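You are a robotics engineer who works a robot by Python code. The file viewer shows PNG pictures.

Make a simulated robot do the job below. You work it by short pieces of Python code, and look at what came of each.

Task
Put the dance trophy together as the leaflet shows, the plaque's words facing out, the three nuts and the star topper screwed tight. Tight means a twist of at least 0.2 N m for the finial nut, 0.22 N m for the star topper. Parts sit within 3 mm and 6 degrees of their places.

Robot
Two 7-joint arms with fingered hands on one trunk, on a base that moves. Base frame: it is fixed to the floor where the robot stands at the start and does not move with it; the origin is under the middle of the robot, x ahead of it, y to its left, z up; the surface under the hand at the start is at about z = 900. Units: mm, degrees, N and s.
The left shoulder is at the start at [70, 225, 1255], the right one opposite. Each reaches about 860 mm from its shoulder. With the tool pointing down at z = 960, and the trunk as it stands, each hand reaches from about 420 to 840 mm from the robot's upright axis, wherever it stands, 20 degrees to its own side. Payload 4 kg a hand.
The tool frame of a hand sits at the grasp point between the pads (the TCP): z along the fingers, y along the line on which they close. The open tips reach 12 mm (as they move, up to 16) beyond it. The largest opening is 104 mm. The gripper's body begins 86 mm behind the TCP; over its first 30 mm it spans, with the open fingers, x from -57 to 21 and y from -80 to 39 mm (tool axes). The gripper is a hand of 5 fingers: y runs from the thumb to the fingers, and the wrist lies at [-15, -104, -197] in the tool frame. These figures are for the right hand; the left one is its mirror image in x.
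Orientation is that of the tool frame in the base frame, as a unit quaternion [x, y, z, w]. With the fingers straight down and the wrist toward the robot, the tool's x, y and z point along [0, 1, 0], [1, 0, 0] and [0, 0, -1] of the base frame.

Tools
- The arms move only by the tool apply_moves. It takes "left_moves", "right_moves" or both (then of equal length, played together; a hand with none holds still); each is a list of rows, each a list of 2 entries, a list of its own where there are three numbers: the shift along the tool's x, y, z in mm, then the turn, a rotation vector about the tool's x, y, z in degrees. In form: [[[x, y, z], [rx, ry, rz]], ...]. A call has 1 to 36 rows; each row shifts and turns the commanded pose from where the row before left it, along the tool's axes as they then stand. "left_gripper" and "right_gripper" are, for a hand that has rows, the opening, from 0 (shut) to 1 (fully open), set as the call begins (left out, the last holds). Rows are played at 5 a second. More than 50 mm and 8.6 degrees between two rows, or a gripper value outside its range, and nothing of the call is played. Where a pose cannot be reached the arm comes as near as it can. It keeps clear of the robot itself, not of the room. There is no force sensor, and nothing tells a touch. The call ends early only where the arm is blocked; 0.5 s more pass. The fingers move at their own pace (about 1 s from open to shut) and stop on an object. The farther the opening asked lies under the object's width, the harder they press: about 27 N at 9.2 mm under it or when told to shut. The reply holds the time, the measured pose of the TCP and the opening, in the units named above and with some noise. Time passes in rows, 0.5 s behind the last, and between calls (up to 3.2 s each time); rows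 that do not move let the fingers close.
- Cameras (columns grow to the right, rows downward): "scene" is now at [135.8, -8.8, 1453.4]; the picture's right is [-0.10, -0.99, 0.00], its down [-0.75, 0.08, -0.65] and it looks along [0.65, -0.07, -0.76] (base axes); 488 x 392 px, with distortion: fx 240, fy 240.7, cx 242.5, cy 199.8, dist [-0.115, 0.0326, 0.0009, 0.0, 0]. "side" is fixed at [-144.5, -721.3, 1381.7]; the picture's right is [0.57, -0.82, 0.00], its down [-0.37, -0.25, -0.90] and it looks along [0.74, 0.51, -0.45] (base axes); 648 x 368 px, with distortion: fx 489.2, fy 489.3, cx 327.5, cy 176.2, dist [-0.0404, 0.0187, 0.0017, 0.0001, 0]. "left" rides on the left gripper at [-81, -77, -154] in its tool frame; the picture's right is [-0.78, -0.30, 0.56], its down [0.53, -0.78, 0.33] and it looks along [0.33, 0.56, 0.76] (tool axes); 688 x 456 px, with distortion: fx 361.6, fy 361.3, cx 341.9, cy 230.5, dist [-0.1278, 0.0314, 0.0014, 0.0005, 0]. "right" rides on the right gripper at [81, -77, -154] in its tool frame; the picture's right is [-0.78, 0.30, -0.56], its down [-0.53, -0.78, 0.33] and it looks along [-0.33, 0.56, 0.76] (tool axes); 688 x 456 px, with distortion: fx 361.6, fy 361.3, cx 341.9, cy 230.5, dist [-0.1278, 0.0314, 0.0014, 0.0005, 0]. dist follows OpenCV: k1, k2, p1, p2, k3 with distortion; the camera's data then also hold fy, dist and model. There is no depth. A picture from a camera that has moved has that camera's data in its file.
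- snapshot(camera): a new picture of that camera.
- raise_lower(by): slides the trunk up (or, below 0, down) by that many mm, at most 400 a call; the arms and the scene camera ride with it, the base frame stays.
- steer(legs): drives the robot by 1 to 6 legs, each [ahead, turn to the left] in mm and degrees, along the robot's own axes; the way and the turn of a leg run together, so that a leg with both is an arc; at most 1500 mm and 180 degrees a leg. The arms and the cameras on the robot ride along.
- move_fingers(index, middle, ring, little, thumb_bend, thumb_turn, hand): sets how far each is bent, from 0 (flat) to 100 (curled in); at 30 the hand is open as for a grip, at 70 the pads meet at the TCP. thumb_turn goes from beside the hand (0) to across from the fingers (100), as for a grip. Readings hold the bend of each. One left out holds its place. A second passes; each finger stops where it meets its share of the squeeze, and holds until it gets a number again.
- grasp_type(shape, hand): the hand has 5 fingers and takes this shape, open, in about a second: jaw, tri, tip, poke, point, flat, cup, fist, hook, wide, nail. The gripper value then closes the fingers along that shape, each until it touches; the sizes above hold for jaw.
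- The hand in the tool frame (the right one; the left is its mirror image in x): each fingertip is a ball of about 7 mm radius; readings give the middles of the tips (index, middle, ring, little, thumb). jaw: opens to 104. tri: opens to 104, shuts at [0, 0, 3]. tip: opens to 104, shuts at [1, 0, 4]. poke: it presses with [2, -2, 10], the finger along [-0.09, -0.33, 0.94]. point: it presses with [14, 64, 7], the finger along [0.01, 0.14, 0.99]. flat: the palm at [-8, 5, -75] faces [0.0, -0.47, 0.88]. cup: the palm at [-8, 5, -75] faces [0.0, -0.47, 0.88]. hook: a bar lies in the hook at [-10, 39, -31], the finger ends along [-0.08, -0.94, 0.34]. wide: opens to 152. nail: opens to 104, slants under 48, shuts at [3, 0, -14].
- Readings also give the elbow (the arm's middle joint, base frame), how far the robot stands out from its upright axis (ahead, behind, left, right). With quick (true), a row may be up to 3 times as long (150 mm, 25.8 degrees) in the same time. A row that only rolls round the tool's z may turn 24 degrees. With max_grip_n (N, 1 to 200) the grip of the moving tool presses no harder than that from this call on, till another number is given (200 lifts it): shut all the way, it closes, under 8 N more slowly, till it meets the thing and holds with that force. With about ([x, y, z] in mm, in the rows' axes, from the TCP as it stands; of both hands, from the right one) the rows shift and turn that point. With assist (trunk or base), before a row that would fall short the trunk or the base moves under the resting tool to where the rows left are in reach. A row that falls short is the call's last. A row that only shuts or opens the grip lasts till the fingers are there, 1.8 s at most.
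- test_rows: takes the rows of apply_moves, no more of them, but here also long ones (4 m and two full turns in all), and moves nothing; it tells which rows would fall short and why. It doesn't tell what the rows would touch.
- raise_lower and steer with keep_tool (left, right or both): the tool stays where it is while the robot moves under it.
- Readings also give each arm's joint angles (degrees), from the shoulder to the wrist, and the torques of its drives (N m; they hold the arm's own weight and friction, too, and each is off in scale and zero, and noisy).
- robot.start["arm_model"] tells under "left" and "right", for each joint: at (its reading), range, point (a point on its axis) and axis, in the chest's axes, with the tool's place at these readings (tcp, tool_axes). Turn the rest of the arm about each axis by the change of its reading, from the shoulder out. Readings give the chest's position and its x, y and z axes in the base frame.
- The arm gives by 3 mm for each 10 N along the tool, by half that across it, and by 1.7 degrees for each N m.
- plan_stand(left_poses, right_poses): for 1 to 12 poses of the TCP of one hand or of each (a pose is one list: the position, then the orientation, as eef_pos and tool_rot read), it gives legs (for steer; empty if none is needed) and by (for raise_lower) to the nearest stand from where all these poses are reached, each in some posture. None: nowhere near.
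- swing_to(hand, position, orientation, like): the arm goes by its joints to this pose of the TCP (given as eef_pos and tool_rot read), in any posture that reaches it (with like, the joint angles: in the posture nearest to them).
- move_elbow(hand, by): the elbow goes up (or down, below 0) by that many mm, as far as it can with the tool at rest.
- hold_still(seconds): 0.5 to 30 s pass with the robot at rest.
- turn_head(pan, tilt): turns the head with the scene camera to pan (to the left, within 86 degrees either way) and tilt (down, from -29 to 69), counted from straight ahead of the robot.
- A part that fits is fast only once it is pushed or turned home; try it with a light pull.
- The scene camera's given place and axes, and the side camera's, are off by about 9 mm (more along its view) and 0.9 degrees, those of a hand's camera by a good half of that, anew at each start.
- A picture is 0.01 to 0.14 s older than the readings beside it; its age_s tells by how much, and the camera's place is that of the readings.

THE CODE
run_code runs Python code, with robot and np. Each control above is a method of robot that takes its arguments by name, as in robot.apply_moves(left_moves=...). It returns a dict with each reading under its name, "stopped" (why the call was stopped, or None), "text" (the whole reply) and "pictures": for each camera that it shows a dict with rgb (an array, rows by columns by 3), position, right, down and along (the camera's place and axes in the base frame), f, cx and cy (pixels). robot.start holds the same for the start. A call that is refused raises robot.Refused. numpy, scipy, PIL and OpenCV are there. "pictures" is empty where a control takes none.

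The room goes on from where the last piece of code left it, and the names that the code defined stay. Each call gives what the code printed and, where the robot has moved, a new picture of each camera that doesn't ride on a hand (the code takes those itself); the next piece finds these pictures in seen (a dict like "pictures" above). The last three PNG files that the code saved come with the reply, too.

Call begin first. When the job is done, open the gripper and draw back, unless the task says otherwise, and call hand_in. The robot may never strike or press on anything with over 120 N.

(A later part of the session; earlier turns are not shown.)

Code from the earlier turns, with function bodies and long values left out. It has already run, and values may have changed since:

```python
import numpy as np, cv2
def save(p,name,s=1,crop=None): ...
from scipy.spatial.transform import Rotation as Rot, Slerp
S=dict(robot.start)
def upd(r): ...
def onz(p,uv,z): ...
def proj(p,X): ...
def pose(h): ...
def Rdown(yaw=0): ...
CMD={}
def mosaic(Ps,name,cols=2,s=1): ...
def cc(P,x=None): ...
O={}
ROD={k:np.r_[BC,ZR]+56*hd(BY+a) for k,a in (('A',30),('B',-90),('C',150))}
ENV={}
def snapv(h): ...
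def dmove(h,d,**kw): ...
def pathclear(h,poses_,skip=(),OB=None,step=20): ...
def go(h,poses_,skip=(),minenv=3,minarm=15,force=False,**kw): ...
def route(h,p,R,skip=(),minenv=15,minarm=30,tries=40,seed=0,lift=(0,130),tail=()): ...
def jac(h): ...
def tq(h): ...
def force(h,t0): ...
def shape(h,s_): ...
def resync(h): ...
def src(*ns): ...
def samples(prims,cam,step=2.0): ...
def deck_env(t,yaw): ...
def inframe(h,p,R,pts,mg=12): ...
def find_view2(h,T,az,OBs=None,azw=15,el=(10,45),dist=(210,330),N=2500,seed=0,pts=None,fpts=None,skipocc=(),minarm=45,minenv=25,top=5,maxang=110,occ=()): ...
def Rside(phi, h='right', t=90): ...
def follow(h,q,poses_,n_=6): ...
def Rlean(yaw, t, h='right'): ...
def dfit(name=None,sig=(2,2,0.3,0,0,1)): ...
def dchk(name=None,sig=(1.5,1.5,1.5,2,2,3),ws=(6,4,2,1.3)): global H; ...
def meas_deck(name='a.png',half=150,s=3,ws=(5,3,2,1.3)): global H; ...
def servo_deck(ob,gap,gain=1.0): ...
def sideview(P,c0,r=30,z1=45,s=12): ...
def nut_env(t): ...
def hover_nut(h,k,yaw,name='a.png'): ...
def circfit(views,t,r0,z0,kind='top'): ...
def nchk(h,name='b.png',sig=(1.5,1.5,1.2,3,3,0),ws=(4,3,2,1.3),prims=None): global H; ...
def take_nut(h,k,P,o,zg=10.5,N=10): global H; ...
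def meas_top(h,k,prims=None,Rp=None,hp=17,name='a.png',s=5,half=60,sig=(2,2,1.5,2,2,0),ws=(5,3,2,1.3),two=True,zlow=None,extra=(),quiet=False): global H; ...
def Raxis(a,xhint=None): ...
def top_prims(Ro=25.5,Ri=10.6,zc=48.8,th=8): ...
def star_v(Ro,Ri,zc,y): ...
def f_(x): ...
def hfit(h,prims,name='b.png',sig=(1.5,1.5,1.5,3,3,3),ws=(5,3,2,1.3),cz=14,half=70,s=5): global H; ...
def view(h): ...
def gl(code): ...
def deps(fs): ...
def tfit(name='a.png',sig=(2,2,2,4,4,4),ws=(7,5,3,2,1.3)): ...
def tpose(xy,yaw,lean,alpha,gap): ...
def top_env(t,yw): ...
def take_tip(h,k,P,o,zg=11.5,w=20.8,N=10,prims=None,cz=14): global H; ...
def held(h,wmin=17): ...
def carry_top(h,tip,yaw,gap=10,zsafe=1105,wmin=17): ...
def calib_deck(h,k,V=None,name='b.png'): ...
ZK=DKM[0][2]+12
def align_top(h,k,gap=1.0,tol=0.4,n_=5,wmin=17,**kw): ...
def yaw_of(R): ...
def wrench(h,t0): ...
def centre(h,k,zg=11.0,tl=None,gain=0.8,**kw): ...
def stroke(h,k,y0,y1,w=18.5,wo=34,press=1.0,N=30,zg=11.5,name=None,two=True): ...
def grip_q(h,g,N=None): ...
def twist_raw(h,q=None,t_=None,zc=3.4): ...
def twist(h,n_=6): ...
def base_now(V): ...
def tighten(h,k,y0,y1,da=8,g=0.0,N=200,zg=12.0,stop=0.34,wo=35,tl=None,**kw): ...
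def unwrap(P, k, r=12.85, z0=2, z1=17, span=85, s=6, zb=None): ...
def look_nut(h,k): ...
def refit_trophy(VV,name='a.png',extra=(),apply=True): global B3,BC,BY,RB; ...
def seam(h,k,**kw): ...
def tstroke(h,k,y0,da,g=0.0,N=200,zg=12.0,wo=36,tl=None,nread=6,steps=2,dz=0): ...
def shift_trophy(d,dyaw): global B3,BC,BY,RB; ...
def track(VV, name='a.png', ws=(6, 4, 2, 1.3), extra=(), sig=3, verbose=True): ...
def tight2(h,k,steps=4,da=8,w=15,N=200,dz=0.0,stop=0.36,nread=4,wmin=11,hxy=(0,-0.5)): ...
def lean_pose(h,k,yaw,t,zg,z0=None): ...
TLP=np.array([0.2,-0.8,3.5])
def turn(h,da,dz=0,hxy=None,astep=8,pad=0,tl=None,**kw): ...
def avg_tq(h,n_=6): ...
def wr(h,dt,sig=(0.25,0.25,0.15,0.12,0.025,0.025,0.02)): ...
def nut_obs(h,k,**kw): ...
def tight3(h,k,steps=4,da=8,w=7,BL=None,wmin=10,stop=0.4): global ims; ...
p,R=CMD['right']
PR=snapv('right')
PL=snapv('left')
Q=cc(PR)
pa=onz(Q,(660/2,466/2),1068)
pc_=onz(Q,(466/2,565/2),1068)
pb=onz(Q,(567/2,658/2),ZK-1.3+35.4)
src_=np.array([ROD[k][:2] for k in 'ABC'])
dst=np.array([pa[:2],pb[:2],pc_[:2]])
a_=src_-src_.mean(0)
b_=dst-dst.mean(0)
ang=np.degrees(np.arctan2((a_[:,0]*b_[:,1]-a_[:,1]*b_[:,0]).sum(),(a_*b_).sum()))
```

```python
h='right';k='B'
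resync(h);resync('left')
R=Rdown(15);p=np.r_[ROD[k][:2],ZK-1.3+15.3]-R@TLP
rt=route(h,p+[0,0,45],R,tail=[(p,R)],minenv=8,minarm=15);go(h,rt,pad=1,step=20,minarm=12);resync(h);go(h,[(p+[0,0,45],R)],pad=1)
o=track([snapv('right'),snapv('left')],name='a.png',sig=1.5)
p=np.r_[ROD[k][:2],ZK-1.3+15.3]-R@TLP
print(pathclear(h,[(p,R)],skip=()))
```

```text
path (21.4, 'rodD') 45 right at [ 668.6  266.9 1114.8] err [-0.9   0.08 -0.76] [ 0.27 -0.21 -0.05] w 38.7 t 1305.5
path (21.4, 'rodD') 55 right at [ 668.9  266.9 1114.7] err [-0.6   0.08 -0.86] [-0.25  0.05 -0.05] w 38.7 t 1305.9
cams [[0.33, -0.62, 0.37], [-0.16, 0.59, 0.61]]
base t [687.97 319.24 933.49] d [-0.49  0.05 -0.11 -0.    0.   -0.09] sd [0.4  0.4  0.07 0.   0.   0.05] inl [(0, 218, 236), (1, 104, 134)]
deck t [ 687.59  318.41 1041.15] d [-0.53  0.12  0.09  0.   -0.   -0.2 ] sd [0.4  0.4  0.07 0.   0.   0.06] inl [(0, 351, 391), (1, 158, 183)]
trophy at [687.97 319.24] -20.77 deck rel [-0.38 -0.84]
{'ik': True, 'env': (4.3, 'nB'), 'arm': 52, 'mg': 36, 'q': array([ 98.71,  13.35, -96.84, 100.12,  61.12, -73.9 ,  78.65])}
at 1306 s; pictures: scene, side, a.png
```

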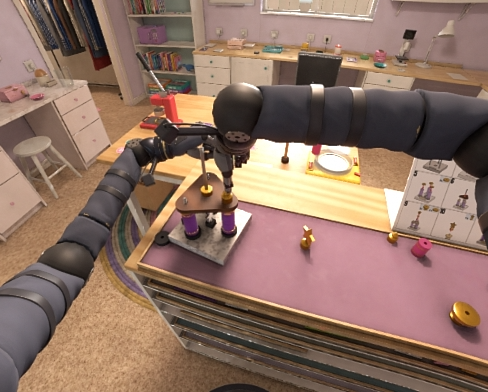

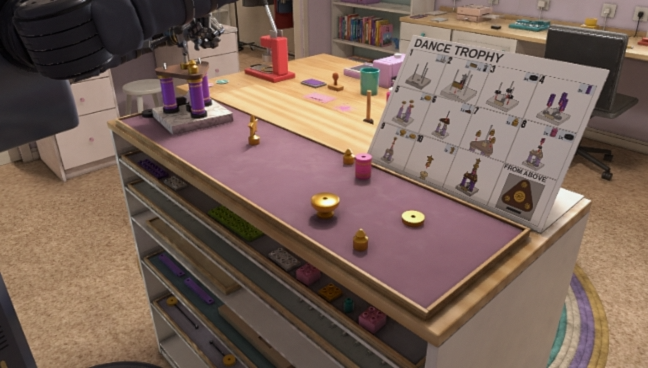

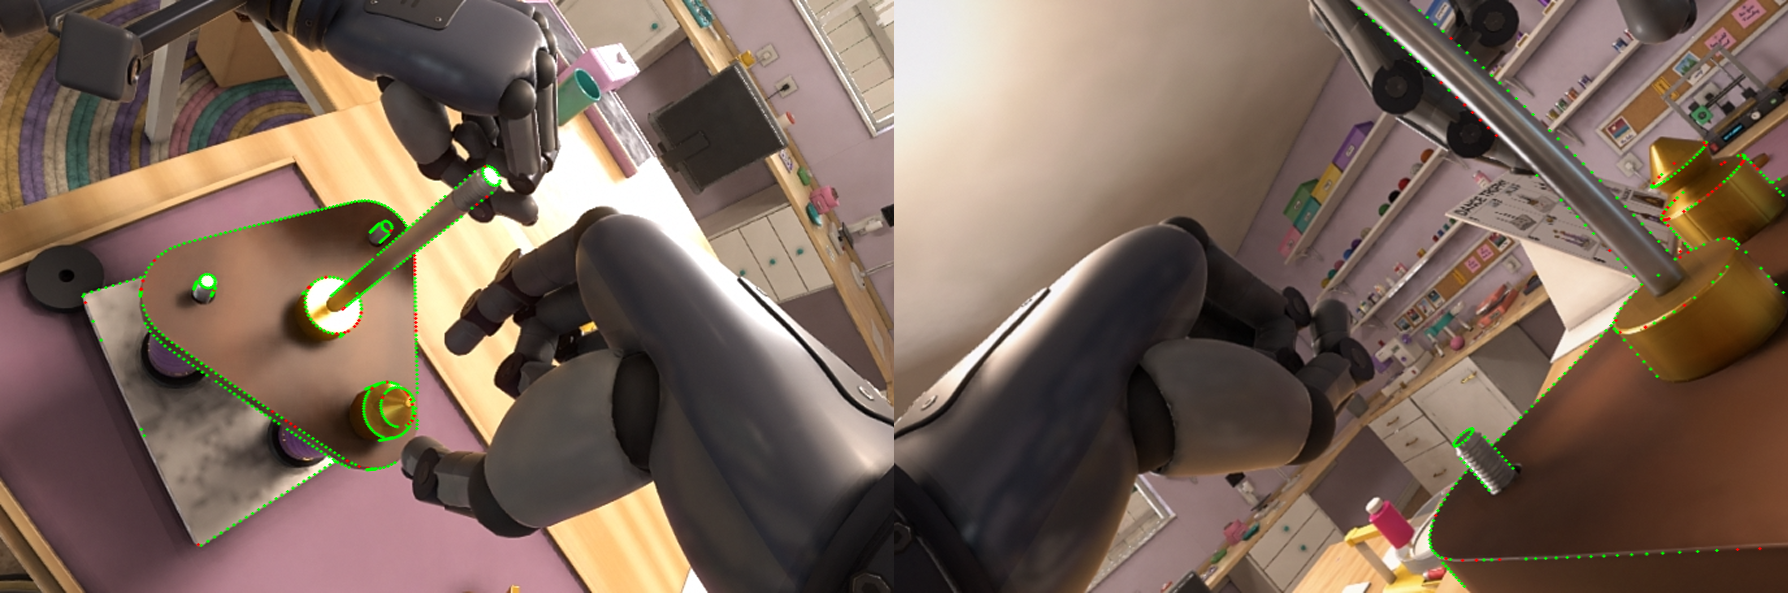

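```python
go(h,[(p,R)],pad=1,step=12,minenv=2)
def tipsw(h):
    p_,R_=pose(h);return np.array(S[h+'_fingertips'])@R_.T+p_
def vslip(h,k,w,n_=7,dz=1.5,zg=15.0,idx=(0,4),tl=None):
    ob,e_=centre(h,k,zg,tl=tl);ob,e_=centre(h,k,zg,tl=tl);print('e',e_)
    T0=avg_tq(h,3)[0];z0=pose(h)[0][2]-CMD[h][0][2]
    grip_q(h,w/104,200);upd(robot.hold_still(seconds=0.5))
    for i in range(n_+1):
        if i: dmove(h,[0,0,-dz],verbose=False)
        tw=tipsw(h);ft=np.array(S[h+'_fingertips'])
        print(i,'lag',round(pose(h)[0][2]-CMD[h][0][2]-z0,2),'F',force(h,T0),'tipz',tw[list(idx),2]-ZK,'w',S[h+'_gripper_width'],ft[list(idx)].tolist())
        if tw[list(idx),2].min()-ZK<8.5: break
    return i
i=vslip(h,k,17.5);grip_q(h,38/104);dmove(h,[0,0,1.5*i],pad=1)
```

```text
path (4.3, 'nB') 52 right at [ 668.3  267.5 1070.3] err [-0.64  0.6  -0.26] [-0.27  0.21  0.11] w 38.7 t 1307.3
e [-0.5  -0.08 -0.06]
0 lag -1.6 F [0.59 0.45 2.05] tipz [13.04 14.56] w 21.2 [[0.2, 16.2, 2.5], [-0.3, -18.1, 1.2]]
1 lag -0.2 F [ 0.78 -1.2   0.62] tipz [12.99 13.4 ] w 22.4 [[0.2, 16.2, 2.5], [0.9, -17.8, 2.2]]
2 lag 0.8 F [ 0.21  0.48 -4.27] tipz [12.53 12.85] w 22.5 [[0.2, 16.2, 2.5], [0.9, -17.8, 2.2]]
3 lag 2.1 F [ 1.27  1.   -6.2 ] tipz [12.23 12.65] w 22.4 [[0.8, 16.2, 2.6], [0.9, -17.8, 2.2]]
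4 lag 2.7 F [ 1.09  1.03 -7.56] tipz [11.35 11.73] w 22.4 [[0.8, 16.2, 2.6], [0.9, -17.8, 2.2]]
5 lag 3.9 F [ 1.28  1.22 -8.97] tipz [11.07 11.4 ] w 22.4 [[0.8, 16.2, 2.6], [0.9, -17.8, 2.2]]
6 lag 6.4 F [ 1.26  1.3  -9.9 ] tipz [12.07 12.4 ] w 22.4 [[0.8, 16.2, 2.6], [0.9, -17.8, 2.2]]
7 lag 7.3 F [  0.07   0.79 -10.41] tipz [10.6  11.78] w 22.4 [[0.5, 16.5, 3.5], [0.9, -17.8, 2.2]]
right at [ 668.   266.9 1071.4] err [-1.32  0.13  1.07] [-0.27  0.21  0.11] w 36.5 t 1316.1
at 1316 s; pictures: scene, side
```

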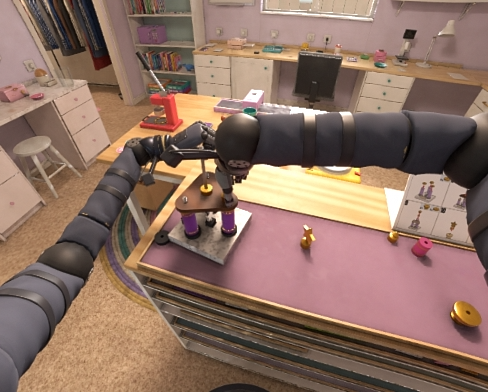

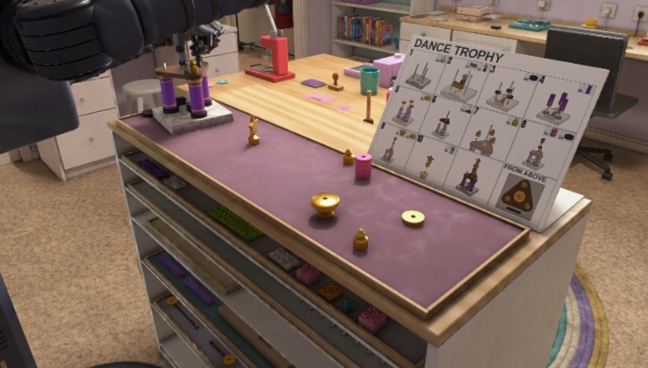

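```python
resync(h);print(CMD[h][0],yaw_of(CMD[h][1]))
i=vslip(h,k,17.5,n_=8,dz=2.5,zg=16);grip_q(h,38/104);dmove(h,[0,0,2.5*i],pad=1)
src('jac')
```

```text
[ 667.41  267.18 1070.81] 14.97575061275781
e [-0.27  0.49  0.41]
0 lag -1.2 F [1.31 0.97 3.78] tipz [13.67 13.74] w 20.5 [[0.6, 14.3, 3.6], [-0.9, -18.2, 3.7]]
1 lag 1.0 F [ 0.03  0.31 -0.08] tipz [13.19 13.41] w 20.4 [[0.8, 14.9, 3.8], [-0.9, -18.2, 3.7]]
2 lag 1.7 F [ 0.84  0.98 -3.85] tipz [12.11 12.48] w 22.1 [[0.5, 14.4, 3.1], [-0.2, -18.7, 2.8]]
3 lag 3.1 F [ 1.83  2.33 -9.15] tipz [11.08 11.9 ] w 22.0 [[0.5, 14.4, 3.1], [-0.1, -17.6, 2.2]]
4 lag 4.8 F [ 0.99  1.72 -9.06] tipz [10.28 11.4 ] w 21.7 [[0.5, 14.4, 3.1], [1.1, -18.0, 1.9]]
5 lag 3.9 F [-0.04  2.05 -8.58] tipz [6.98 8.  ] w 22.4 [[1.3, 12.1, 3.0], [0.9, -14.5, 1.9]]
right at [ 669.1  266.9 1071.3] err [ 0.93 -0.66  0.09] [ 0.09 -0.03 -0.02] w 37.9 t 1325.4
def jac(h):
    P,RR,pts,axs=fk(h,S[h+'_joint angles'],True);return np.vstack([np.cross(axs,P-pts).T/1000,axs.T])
at 1325 s; pictures: scene, side
```

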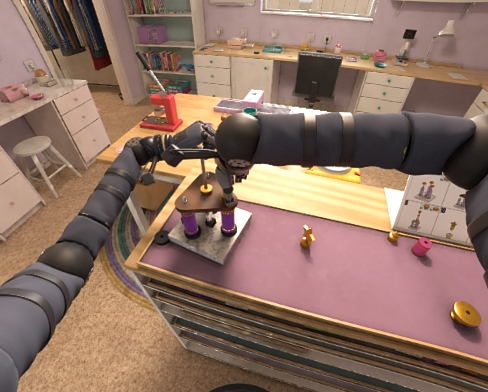

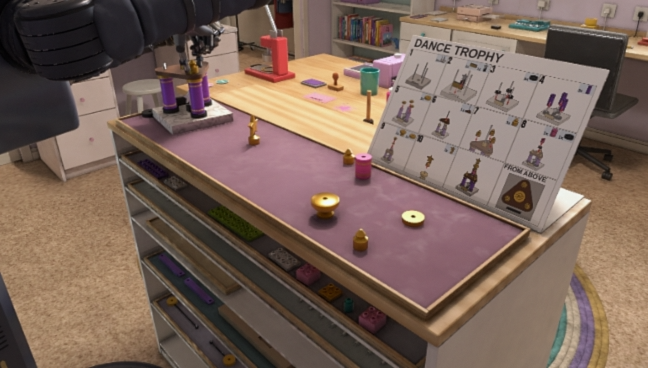

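```python
def tipov(P,h,X,half=70,s=4,r=7):
    Q=cc(P);u,v=np.round(proj(Q,X)[0]).astype(int);pad=np.pad(P['rgb'],((200,200),(200,200),(0,0)))
    im=cv2.resize(pad[v-half+200:v+half+200,u-half+200:u+half+200],None,fx=s,fy=s,interpolation=cv2.INTER_CUBIC)
    im=np.clip(255*(im/255.)**0.7,0,255).astype(np.uint8)
    for t_ in tipsw(h):
        q=proj(Q,t_)[0];d=(t_-Q['position'])@Q['along'];cv2.circle(im,(int((q[0]-u+half+.5)*s),int((q[1]-v+half+.5)*s)),int(r*361/d*s),(0,255,0),1)
    return im
ims_=[];X=np.r_[ROD[k][:2],ZK+14]
ob,e_=centre(h,k,12);ob,e_=centre(h,k,12);print(e_)
for w in (34,22,17.5,12):
    grip_q(h,w/104,200);upd(robot.hold_still(seconds=0.5));print(w,S[h+'_gripper_width'],S[h+'_bend'],S[h+'_fingertips'][0],S[h+'_fingertips'][4])
    ims_.append((tipov(snapv('left'),h,X,half=80,s=3),tipov(snapv('right'),h,X,half=80,s=3)))
mosaic([a for a,b in ims_]+[b for a,b in ims_],'a.png',4)
```

```text
[-0.63  0.06 -1.09]
34 33.4 [56.0, 93.0, 95.0, 96.0, 57.0, 100.0] [0.2, 24.6, 3.4] [0.3, -24.7, 3.2]
22 20.2 [60.0, 93.0, 95.0, 96.0, 62.0, 100.0] [-0.7, 17.9, 3.8] [0.1, -20.0, 2.8]
17.5 18.6 [62.0, 100.0, 100.0, 100.0, 62.0, 100.0] [0.0, 16.0, 3.7] [-0.1, -18.9, 2.4]
12 17.0 [63.0, 100.0, 100.0, 100.0, 62.0, 100.0] [0.8, 14.7, 4.0] [-0.2, -17.6, 2.5]
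at 1332 s; pictures: scene, side, a.png
```

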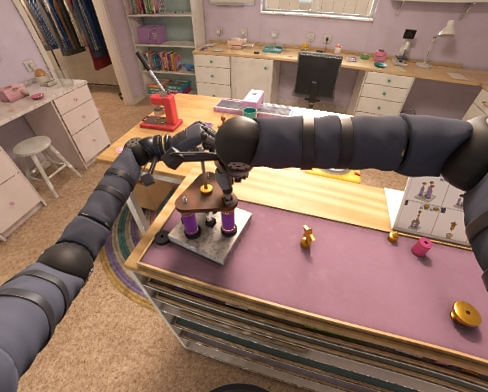

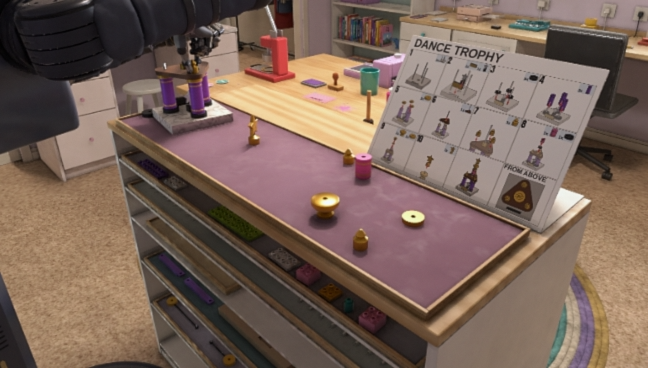

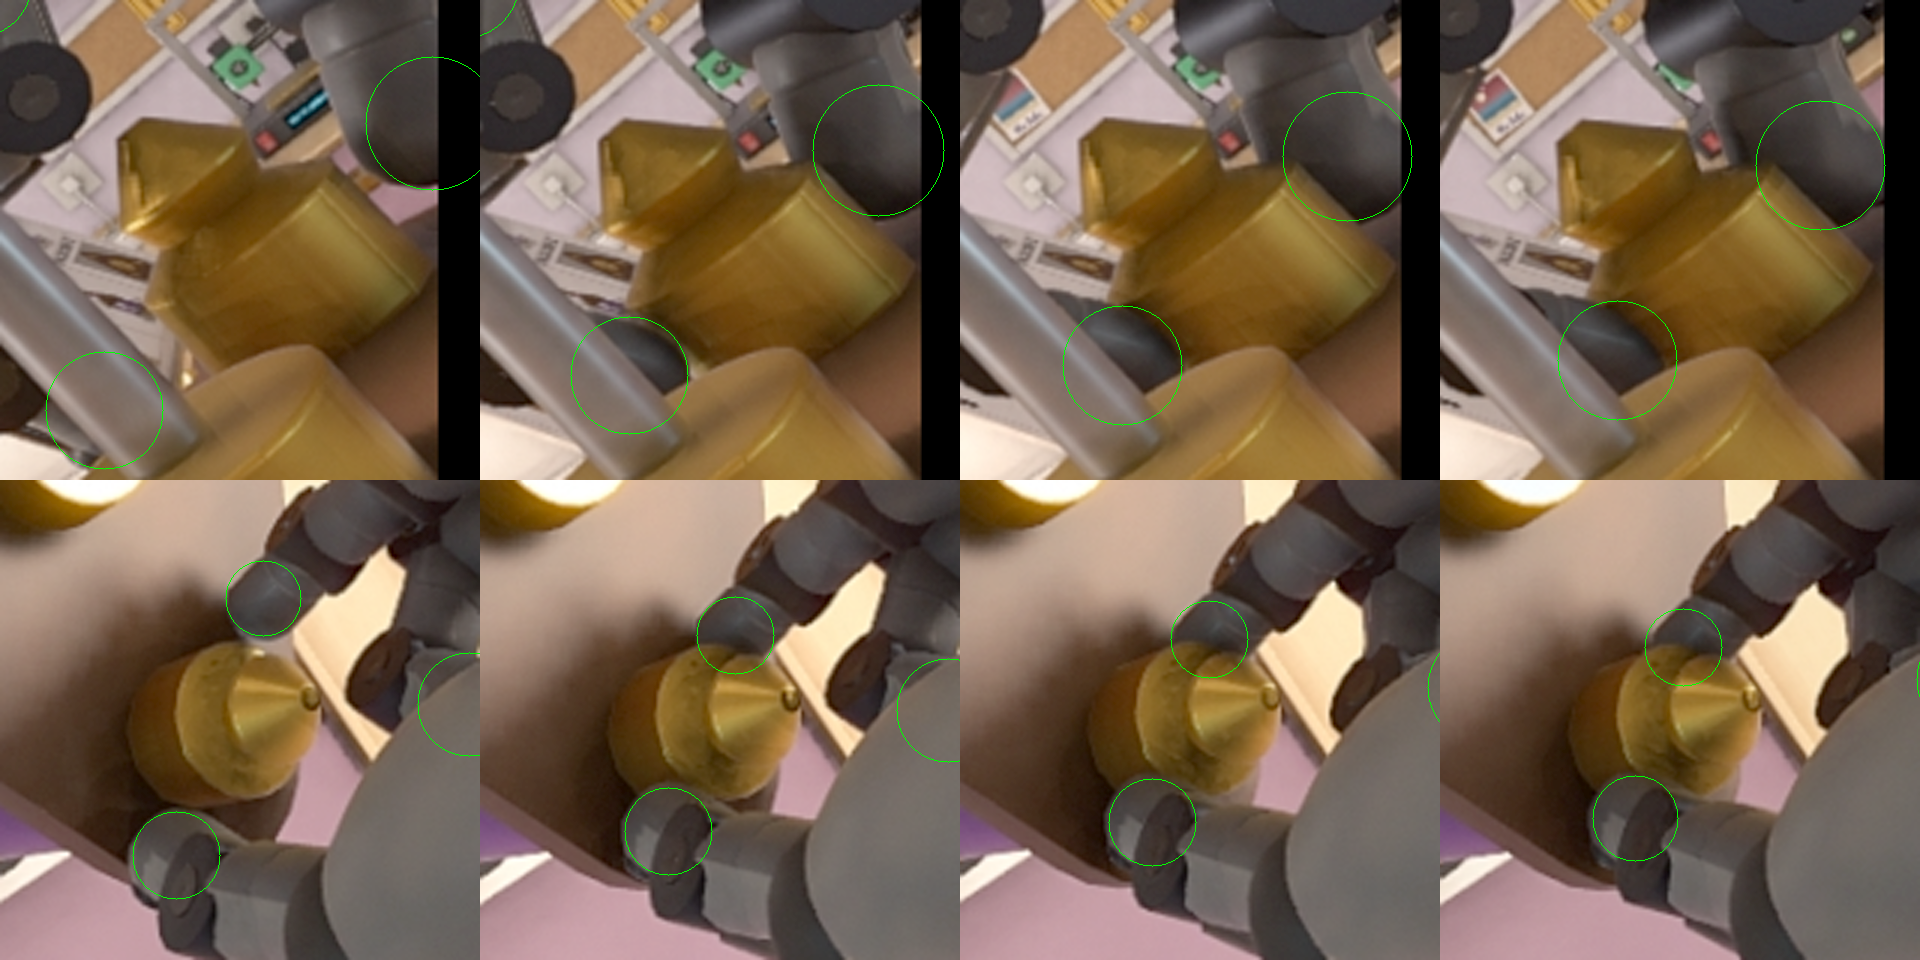

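```python
grip_q(h,33/104);res=[]
turn(h,30-yaw_of(CMD[h][1]))
for y in np.arange(30,-31,-7.5):
    turn(h,y-yaw_of(CMD[h][1]));ob,e_=centre(h,k,11.5)
    grip_q(h,14/104,200);upd(robot.hold_still(seconds=0.5));ft=np.array(S[h+'_fingertips'])
    ob=nut_obs(h,k);rel=ob['P']['TR'].T@(ob['rel']+[0,0,11.5])
    print(y,'w',S[h+'_gripper_width'],'sep',round(ft[0,1]-ft[4,1],1),ft[0],ft[4],'nut in tool',rel)
    grip_q(h,33/104)
```

```text
30.0 w 18.1 sep 34.3 [ 1.2 16.4  4.1] [  1.4 -17.9   3.2] nut in tool [ 0.72 -0.43  3.53]
22.5 w 19.3 sep 33.1 [ 1.7 16.6  4. ] [  1.3 -16.5   3.2] nut in tool [ 1.22 -0.27  3.9 ]
15.0 w 19.3 sep 32.7 [ 1.5 14.8  3.7] [  0.3 -17.9   2.5] nut in tool [ 0.44 -0.87  2.81]
7.5 w 21.4 sep 32.5 [ 2.9 16.4  2.9] [  0.1 -16.1   1.6] nut in tool [ 0.55 -0.15  3.33]
0.0 w 19.8 sep 33.8 [ 0.1 15.6  3.9] [  0.4 -18.2   3.2] nut in tool [ 0.26 -0.94  2.66]
-7.5 w 21.1 sep 34.9 [ 1.5 15.7  4.5] [ -0.9 -19.2   2.6] nut in tool [ 0.49 -1.16  3.19]
-15.0 w 19.1 sep 33.4 [-0.3 15.1  3.6] [  0.7 -18.3   2.9] nut in tool [ 0.44 -0.92  2.92]
-22.5 w 19.4 sep 33.1 [ 2.2 15.3  4.1] [  1.3 -17.8   3.3] nut in tool [ 0.32 -1.09  3.37]
-30.0 w 19.2 sep 31.2 [ 1.1 14.   3.2] [  0.  -17.2   3. ] nut in tool [ 0.37 -0.61  3.13]
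at 1375 s; pictures: scene, side
```

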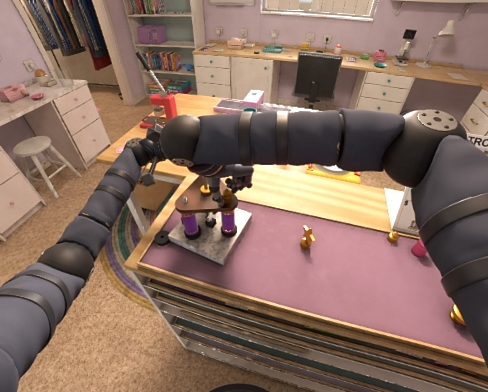

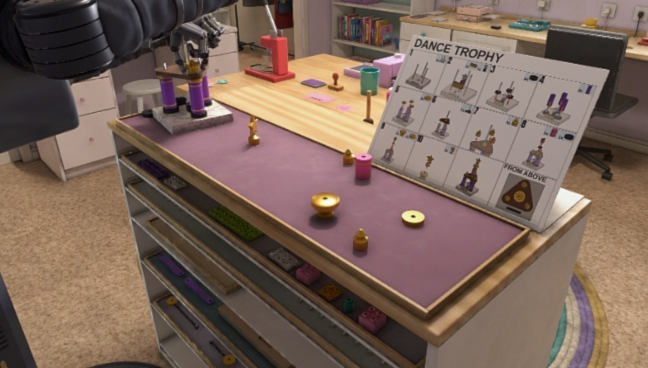

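```python
def state(h,T0,z0,idx=(0,4),n_=2):
    Ts=[];fts=[];zs=[]
    for i in range(n_):
        if i: upd(robot.hold_still(seconds=0.5))
        Ts.append(tq(h));fts.append(np.array(S[h+'_fingertips']));zs.append(tipsw(h)[:,2]-ZK+1.3)
    T=np.mean(Ts,0);ft=np.mean(fts,0);J=jac(h)[:3];w=np.array([1,1,1,1,3,4,4.]);F=np.linalg.lstsq(J.T*w[:,None],(T-T0)*w,rcond=None)[0]
    tw=twist_raw(h,t_=T,zc=float(ft[list(idx),2].mean())+3)[0];p_,R_=pose(h);e=p_-CMD[h][0]
    print('lag',np.round(e-[0,0,z0],1),'F',np.round(F,1),'tw',round(tw,3),'z',np.round(np.mean(zs,0)[list(idx)],1),'ft',np.round(ft[list(idx)],1).tolist(),'rot',np.round(np.degrees(Rot.from_matrix(R_@CMD[h][1].T).as_rotvec()),1))
    return dict(T=T,F=F,tw=tw,ft=ft,z=np.mean(zs,0),e=e)
turn(h,15-yaw_of(CMD[h][1]));turn(h,-10);dmove(h,[0,0,12],verbose=False)
for i in range(2): ob,e_=centre(h,k,24)
T0=avg_tq(h,4)[0];z0=pose(h)[0][2]-CMD[h][0][2];state(h,T0,z0)
grip_q(h,9/104,200);upd(robot.hold_still(seconds=0.5));LOG=[state(h,T0,z0)];dn=0
for i in range(5):
    dmove(h,[0,0,-3],verbose=False);dn+=3;LOG.append(state(h,T0,z0))
    if LOG[-1]['z'][[0,4]].min()<17 or abs(LOG[-1]['ft'][[0,4],0]).max()>4: break
X=np.r_[ROD[k][:2],ZK+20];mosaic([tipov(snapv('left'),h,X,half=90,s=4),tipov(snapv('right'),h,X,half=90,s=4)],'a.png',2)
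```

```text
lag [ 1.1 -1.5  0. ] F [-0.2 -0.1  0.5] tw 0.093 z [21.4 23.1] ft [[0.6, 23.6, 3.5], [0.1, -24.9, 2.3]] rot [ 0.2  0.3 -0.1]
lag [-0.2 -3.3  1.9] F [1.1 1.7 2.1] tw 0.118 z [23.6 24.1] ft [[1.8, 12.1, 2.9], [0.8, -13.9, 2.6]] rot [ 0.1  0.2 -0.2]
lag [ 1.4 -2.2  4.2] F [ 0.6  0.6 -2.9] tw 0.078 z [22.8 24.2] ft [[1.3, 12.0, 3.2], [0.4, -14.2, 1.8]] rot [ 0.3 -0.1  0.1]
lag [0.3 1.6 5.3] F [ 0.3 -1.8 -6.2] tw 0.066 z [21.6 22.8] ft [[1.2, 11.4, 3.2], [-1.2, -13.8, 2.0]] rot [ 0.7 -0.3  0.1]
lag [-0.5 -1.6  9.6] F [-0.2 -4.6 -9.5] tw 0.058 z [21.8 23.1] ft [[3.9, 11.1, 3.2], [3.8, -12.8, 1.8]] rot [ 0.7 -0.4 -0.1]
lag [-0.3  2.5 11.6] F [  0.1  -3.9 -15.2] tw 0.043 z [21.7 22.8] ft [[2.6, 10.8, 3.2], [2.5, -11.8, 1.9]] rot [ 0.7 -0.5  0.3]
lag [-0.1  3.7 14.7] F [  0.1  -4.7 -20.4] tw 0.031 z [21.6 22.7] ft [[1.8, 10.6, 3.3], [1.9, -11.9, 1.9]] rot [ 1.  -0.8  0.3]
at 1388 s; pictures: scene, side, a.png
```

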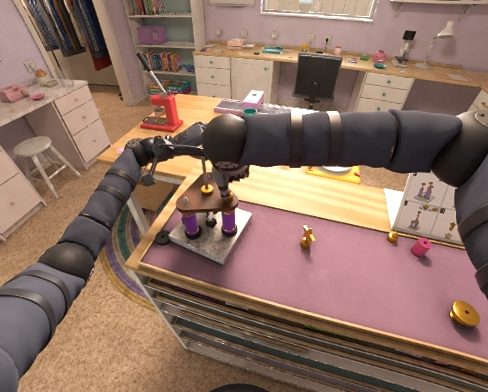

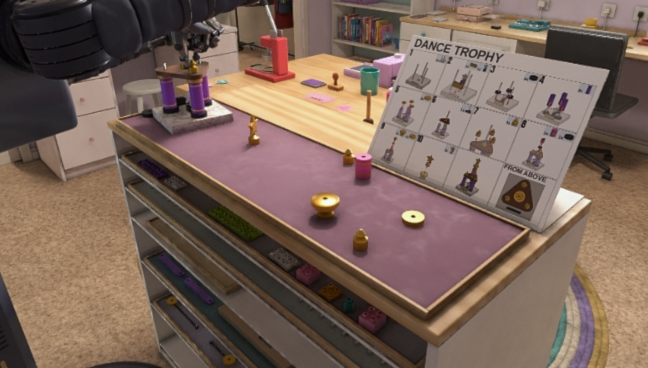

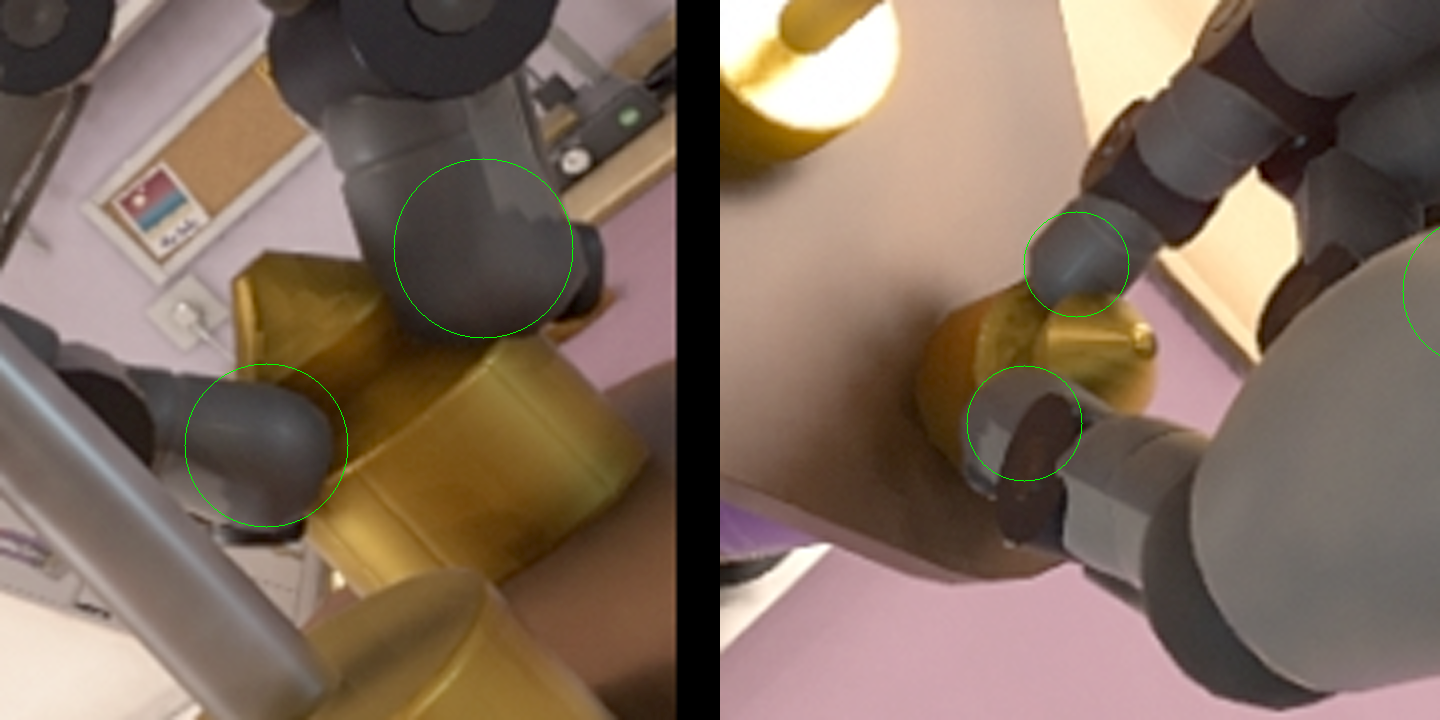

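```python
dmove(h,[0,0,dn-1],step=5,verbose=False,pad=1);grip_q(h,40/104);dmove(h,[0,0,25],step=10,pad=1)
resync(h);resync('left')
o=track([snapv('right'),snapv('left')],name='a.png',sig=1.5)
shape(h,'tri');print(S[h+'_fingertips'],S[h+'_gripper_width'])
for w in (40,25,12):
    grip_q(h,w/104);upd(robot.hold_still(seconds=0.5));print(w,S[h+'_gripper_width'],S[h+'_fingertips'],S[h+'_bend'])
grip_q(h,40/104)
```

```text
right at [ 670.2  266.5 1102.9] err [ 2.17 -1.2   0.1 ] [ 0.14  0.17 -0.06] w 40.6 t 1391.3
cams [[-0.09, -0.32, 0.04], [0.2, 0.24, 0.96]]
base t [687.61 319.23 933.49] d [-0.36 -0.01 -0.11 -0.    0.    0.26] sd [0.4  0.4  0.07 0.   0.   0.05] inl [(0, 209, 247), (1, 99, 133)]
deck t [ 687.25  318.88 1041.14] d [-0.34  0.48  0.08  0.   -0.    0.49] sd [0.4  0.4  0.07 0.   0.   0.05] inl [(0, 348, 384), (1, 156, 179)]
trophy at [687.61 319.23] -20.51 deck rel [-0.36 -0.35]
[[8.5, 57.7, 2.5], [-9.3, 52.8, 4.1], [-25.1, -6.2, -56.2], [-36.0, -9.2, -62.2], [0.6, -58.6, 1.2]] 92.4
40 39.7 [[8.2, 27.0, 4.5], [-8.9, 27.3, 3.7], [-25.1, -6.2, -56.2], [-36.0, -9.2, -62.2], [-0.1, -28.0, 2.9]] [55.0, 55.0, 95.0, 96.0, 55.0, 100.0]
25 24.8 [[8.1, 19.8, 4.1], [-9.3, 19.1, 4.5], [-25.1, -7.5, -54.8], [-35.9, -7.7, -62.5], [-0.1, -20.1, 2.9]] [60.0, 60.0, 95.0, 96.0, 60.0, 100.0]
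12 11.3 [[8.4, 12.7, 4.0], [-8.9, 13.3, 4.2], [-24.6, -7.7, -54.7], [-37.1, -7.6, -61.9], [-0.2, -13.3, 3.0]] [65.0, 66.0, 95.0, 96.0, 66.0, 100.0]
at 1399 s; pictures: scene, side, a.png
```

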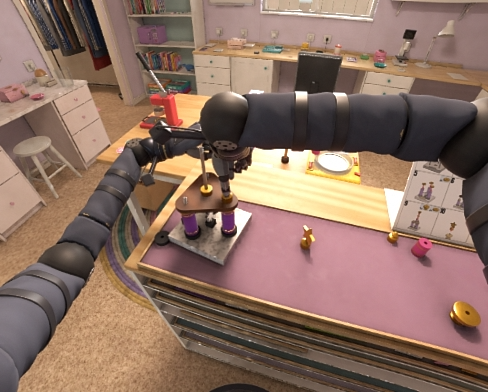

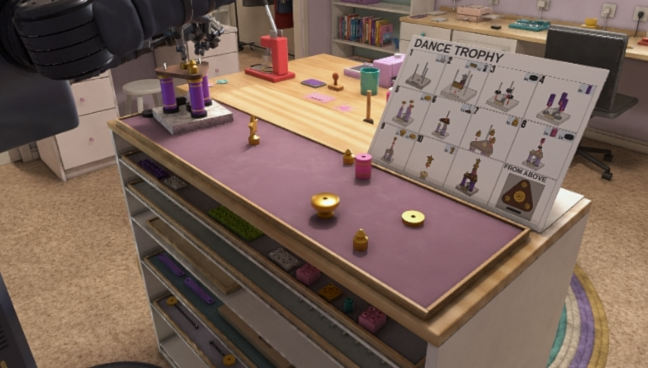

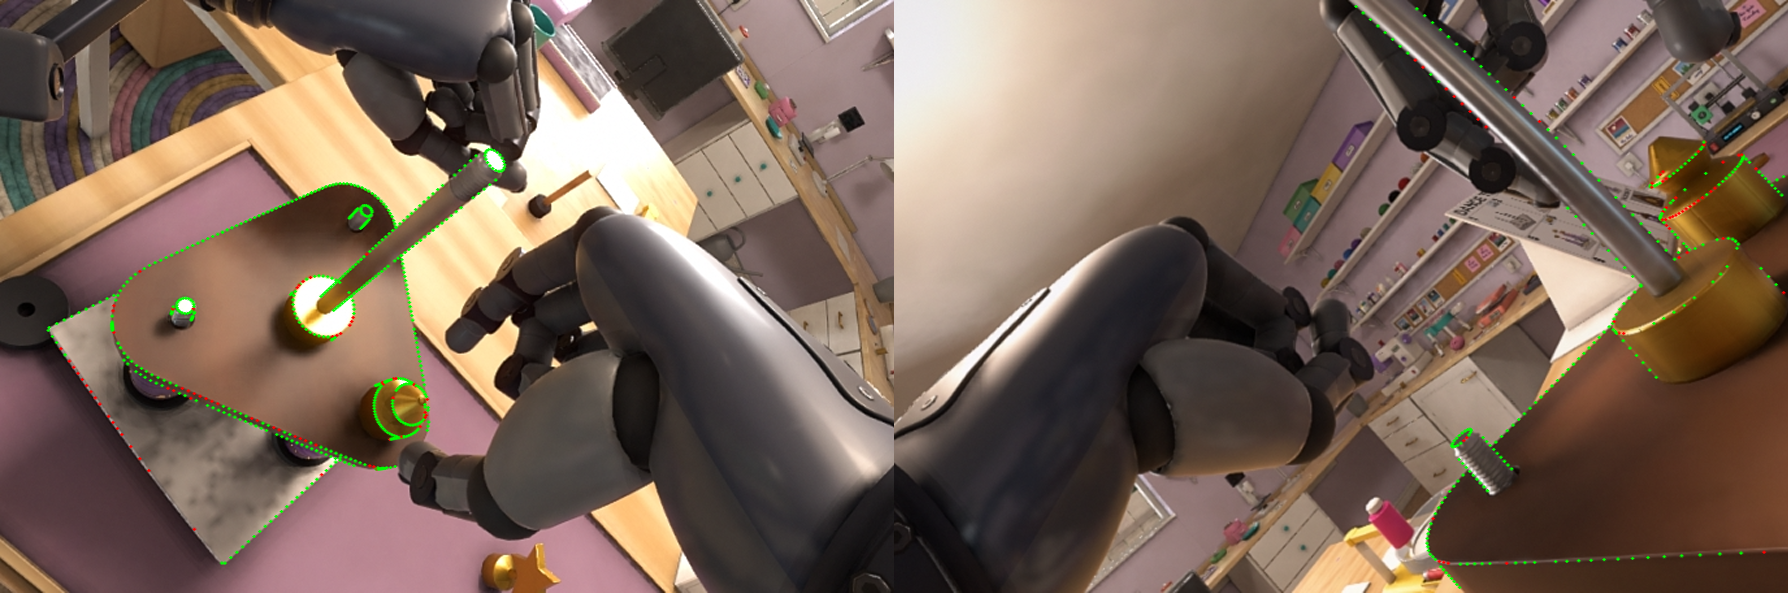

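```python
TL3=np.array([-0.2,0.8,3.6]);I3=(0,1,4)
R=CMD[h][1];p=np.r_[ROD[k][:2],ZK-1.3+24]-R@TL3;go(h,[(p,R)],pad=1,step=10,minenv=1)
for i in range(2): ob,e_=centre(h,k,24,tl=TL3)
print(e_)
T0=avg_tq(h,4)[0];z0=pose(h)[0][2]-CMD[h][0][2];state(h,T0,z0,I3)
grip_q(h,6/104,200);upd(robot.hold_still(seconds=0.5));LOG=[state(h,T0,z0,I3)];dn=0
def nrel(h,k):
    ob=nut_obs(h,k);return ob['P']['TR'].T@(ob['rel']+[0,0,24])
print('nut in tool',nrel(h,k))
for i in range(5):
    dmove(h,[0,0,-4],verbose=False);dn+=4;LOG.append(state(h,T0,z0,I3));r_=nrel(h,k);print('   nut in tool',r_)
    if LOG[-1]['z'][[0,1,4]].min()<16 or abs(r_[0])>3.5: break
X=np.r_[ROD[k][:2],ZK+20];mosaic([tipov(snapv('left'),h,X,half=90,s=4),tipov(snapv('right'),h,X,half=90,s=4)],'a.png',2)
```

```text
path (8.1, 'nB') 47 right at [ 667.   267.2 1078.5] err [-0.2   0.26 -0.86] [ 0.1  -0.01 -0.01] w 38.1 t 1400.1
[0.13 0.07 0.52]
lag [-1.4  1.   0. ] F [ 0.3  0.1 -0.2] tw 0.093 z [21.8 21.6 23.7] ft [[8.8, 27.1, 4.5], [-8.8, 27.3, 4.8], [0.0, -27.8, 3.0]] rot [ 0.1 -0.  -0. ]
lag [-1.5  0.6 -0.2] F [0.3 1.  0.8] tw 0.111 z [21.9 22.1 23.2] ft [[9.0, 11.4, 4.2], [-8.6, 13.4, 4.0], [0.2, -13.0, 3.1]] rot [ 0.2 -0.1 -0. ]
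nut in tool [0.17 1.16 3.23]
lag [-0.7 -0.6  2.6] F [ 0.4  0.2 -4.1] tw 0.087 z [22.1 22.1 22.1] ft [[8.9, 11.8, 3.1], [-8.8, 13.8, 3.2], [0.2, -13.0, 3.1]] rot [ 0.2 -0.4 -0.2]
   nut in tool [0.68 0.58 2.46]
lag [ 0.9 -1.2  8. ] F [  1.1   1.9 -12.2] tw 0.12 z [23.2 23.6 23.4] ft [[9.6, 11.0, 3.4], [-9.1, 13.0, 3.0], [0.2, -13.0, 3.1]] rot [ 0.5 -0.8 -0.3]
   nut in tool [0.63 0.07 1.9 ]
lag [ 0.8 -1.3 11.5] F [ -0.2   1.7 -16.7] tw 0.121 z [22.8 23.2 23.3] ft [[9.6, 11.0, 3.4], [-9.1, 13.0, 3.0], [0.3, -13.0, 2.6]] rot [ 0.6 -1.  -0.3]
   nut in tool [0.7  0.04 1.37]
lag [ 0.9  0.5 13.6] F [ -0.1   1.2 -23.6] tw 0.152 z [21.3 21.4 22.1] ft [[8.1, 10.5, 3.1], [-9.8, 12.5, 2.9], [-0.9, -11.9, 1.8]] rot [ 0.7 -1.4 -0.2]
   nut in tool [-0.44  0.45  1.06]
lag [ 1.   0.5 17.4] F [ -0.5   0.9 -28.2] tw 0.105 z [21.1 21.2 21.9] ft [[8.1, 10.5, 3.1], [-9.8, 12.5, 2.9], [-0.9, -11.9, 1.8]] rot [ 0.9 -1.5 -0.2]
   nut in tool [-0.6   0.51  0.89]
at 1411 s; pictures: scene, side, a.png
```

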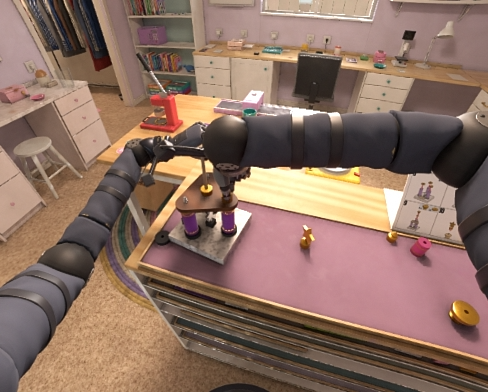

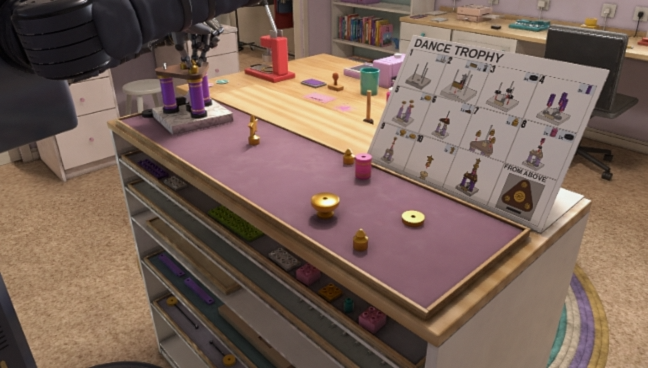

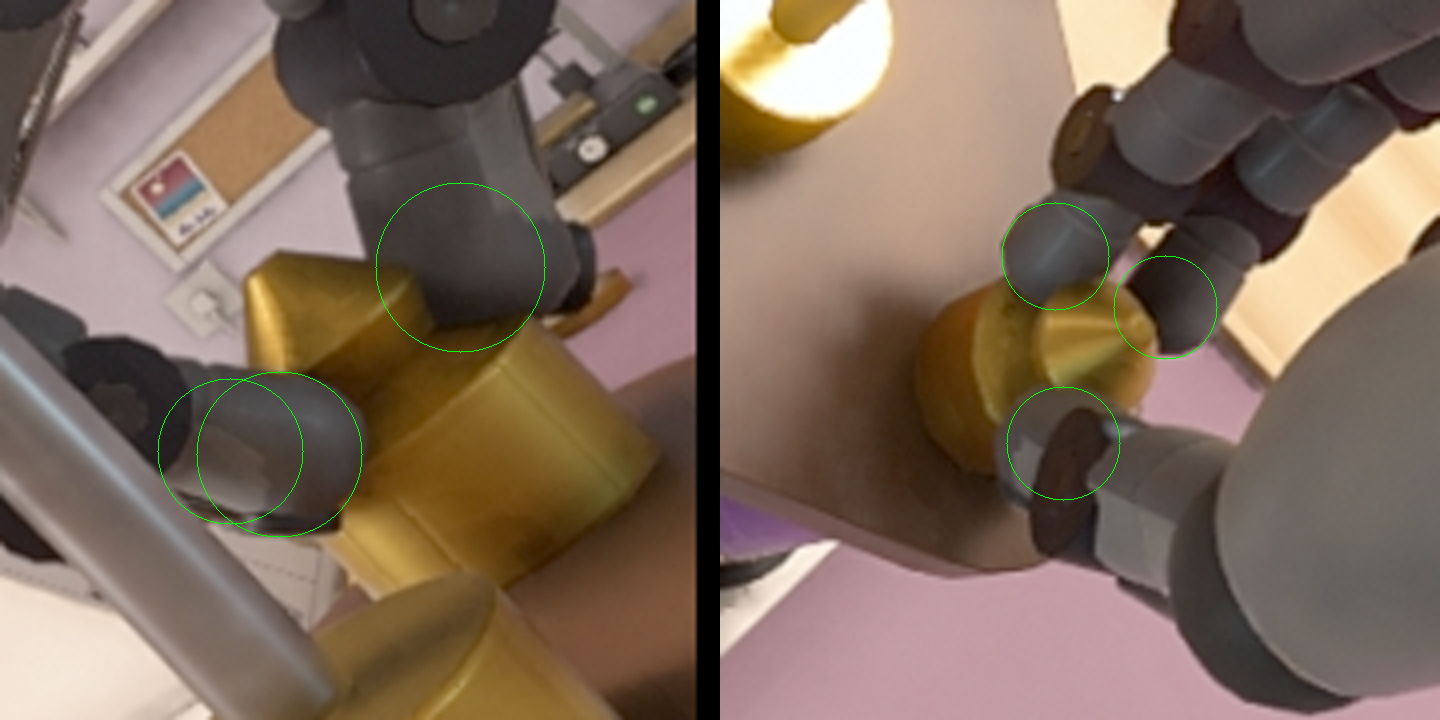

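```python
grip_q(h,0,200);upd(robot.hold_still(seconds=1.0));state(h,T0,z0,I3);print('   nut in tool',nrel(h,k))
for i in range(2):
    r=dmove(h,[0,0,-4],verbose=False);dn+=4;s_=state(h,T0,z0,I3)
print('   nut in tool',nrel(h,k));base_=twist(h,5);print('baseline',base_)
ims=[seam(h,k)[1]]
for i in range(4):
    turn(h,-6,tl=TL3);s_=state(h,T0,z0,I3,n_=4);r_=nrel(h,k);print('   nut in tool',r_,'applied',round(base_[0]-s_['tw'],3));ims.append(seam(h,k)[1])
    if s_['z'][[0,1,4]].min()<16 or abs(r_[0])>3.5 or base_[0]-s_['tw']>0.33: break
X=np.r_[ROD[k][:2],ZK+20];mosaic([tipov(snapv('left'),h,X,half=90,s=4),tipov(snapv('right'),h,X,half=90,s=4)],'a.png',2);mosaic(ims,'b.png',1)
```

```text
lag [ 0.8  0.  17.2] F [  0.4   2.  -28.2] tw 0.142 z [20.8 21.  21.7] ft [[8.3, 10.9, 3.2], [-9.8, 12.5, 2.9], [-0.9, -11.9, 1.8]] rot [ 0.9 -1.5 -0.2]
   nut in tool [0.09 0.61 0.89]
lag [ 0.9  0.  21.1] F [  1.3   3.5 -33.8] tw 0.148 z [20.8 21.  21.5] ft [[8.3, 10.9, 3.2], [-9.8, 12.5, 2.9], [-0.9, -11.9, 1.8]] rot [ 1.  -1.8 -0.3]
lag [ 0.7 -0.2 25.3] F [  1.8   4.5 -40.8] tw 0.163 z [21.1 21.7 21.7] ft [[8.3, 10.9, 3.2], [-9.7, 12.7, 2.4], [-0.9, -11.9, 1.8]] rot [ 1.1 -2.  -0.3]
   nut in tool [-0.04  0.49  0.52]
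baseline (0.16356715116031378, 0.004009082834604983)
lag [-0.1  0.9 25.2] F [  1.5   1.6 -40. ] tw 0.045 z [21.3 22.  21.4] ft [[7.7, 9.4, 2.8], [-10.3, 14.3, 2.1], [-2.1, -11.8, 2.0]] rot [ 0.9 -2.1  0.1]
   nut in tool [-0.96  0.68  0.29] applied 0.118
lag [-0.   0.6 25.2] F [  0.4  -0.4 -41.3] tw 0.006 z [21.3 21.9 21.1] ft [[7.7, 9.4, 2.8], [-10.3, 14.3, 2.1], [-4.5, -10.7, 2.3]] rot [ 0.9 -2.1  0.2]
   nut in tool [-1.4   0.64  0.21] applied 0.157
lag [ 0.2  2.3 25.1] F [ -1.3  -2.6 -42.3] tw -0.034 z [21.1 22.  21.4] ft [[7.9, 9.5, 3.0], [-10.1, 15.2, 1.9], [-6.6, -10.7, 1.9]] rot [ 0.6 -2.1  0.3]
   nut in tool [-1.89  0.54  0.11] applied 0.198
lag [ 1.1  2.7 25.9] F [ -1.5  -3.  -43.4] tw 0.001 z [21.8 23.  23.5] ft [[8.0, 9.5, 3.0], [-8.7, 15.3, 1.8], [-6.9, -11.1, 0.5]] rot [ 0.4 -2.4  0.4]
   nut in tool [-2.54 -0.06 -0.52] applied 0.162
at 1425 s; pictures: scene, side, a.png, b.png
```

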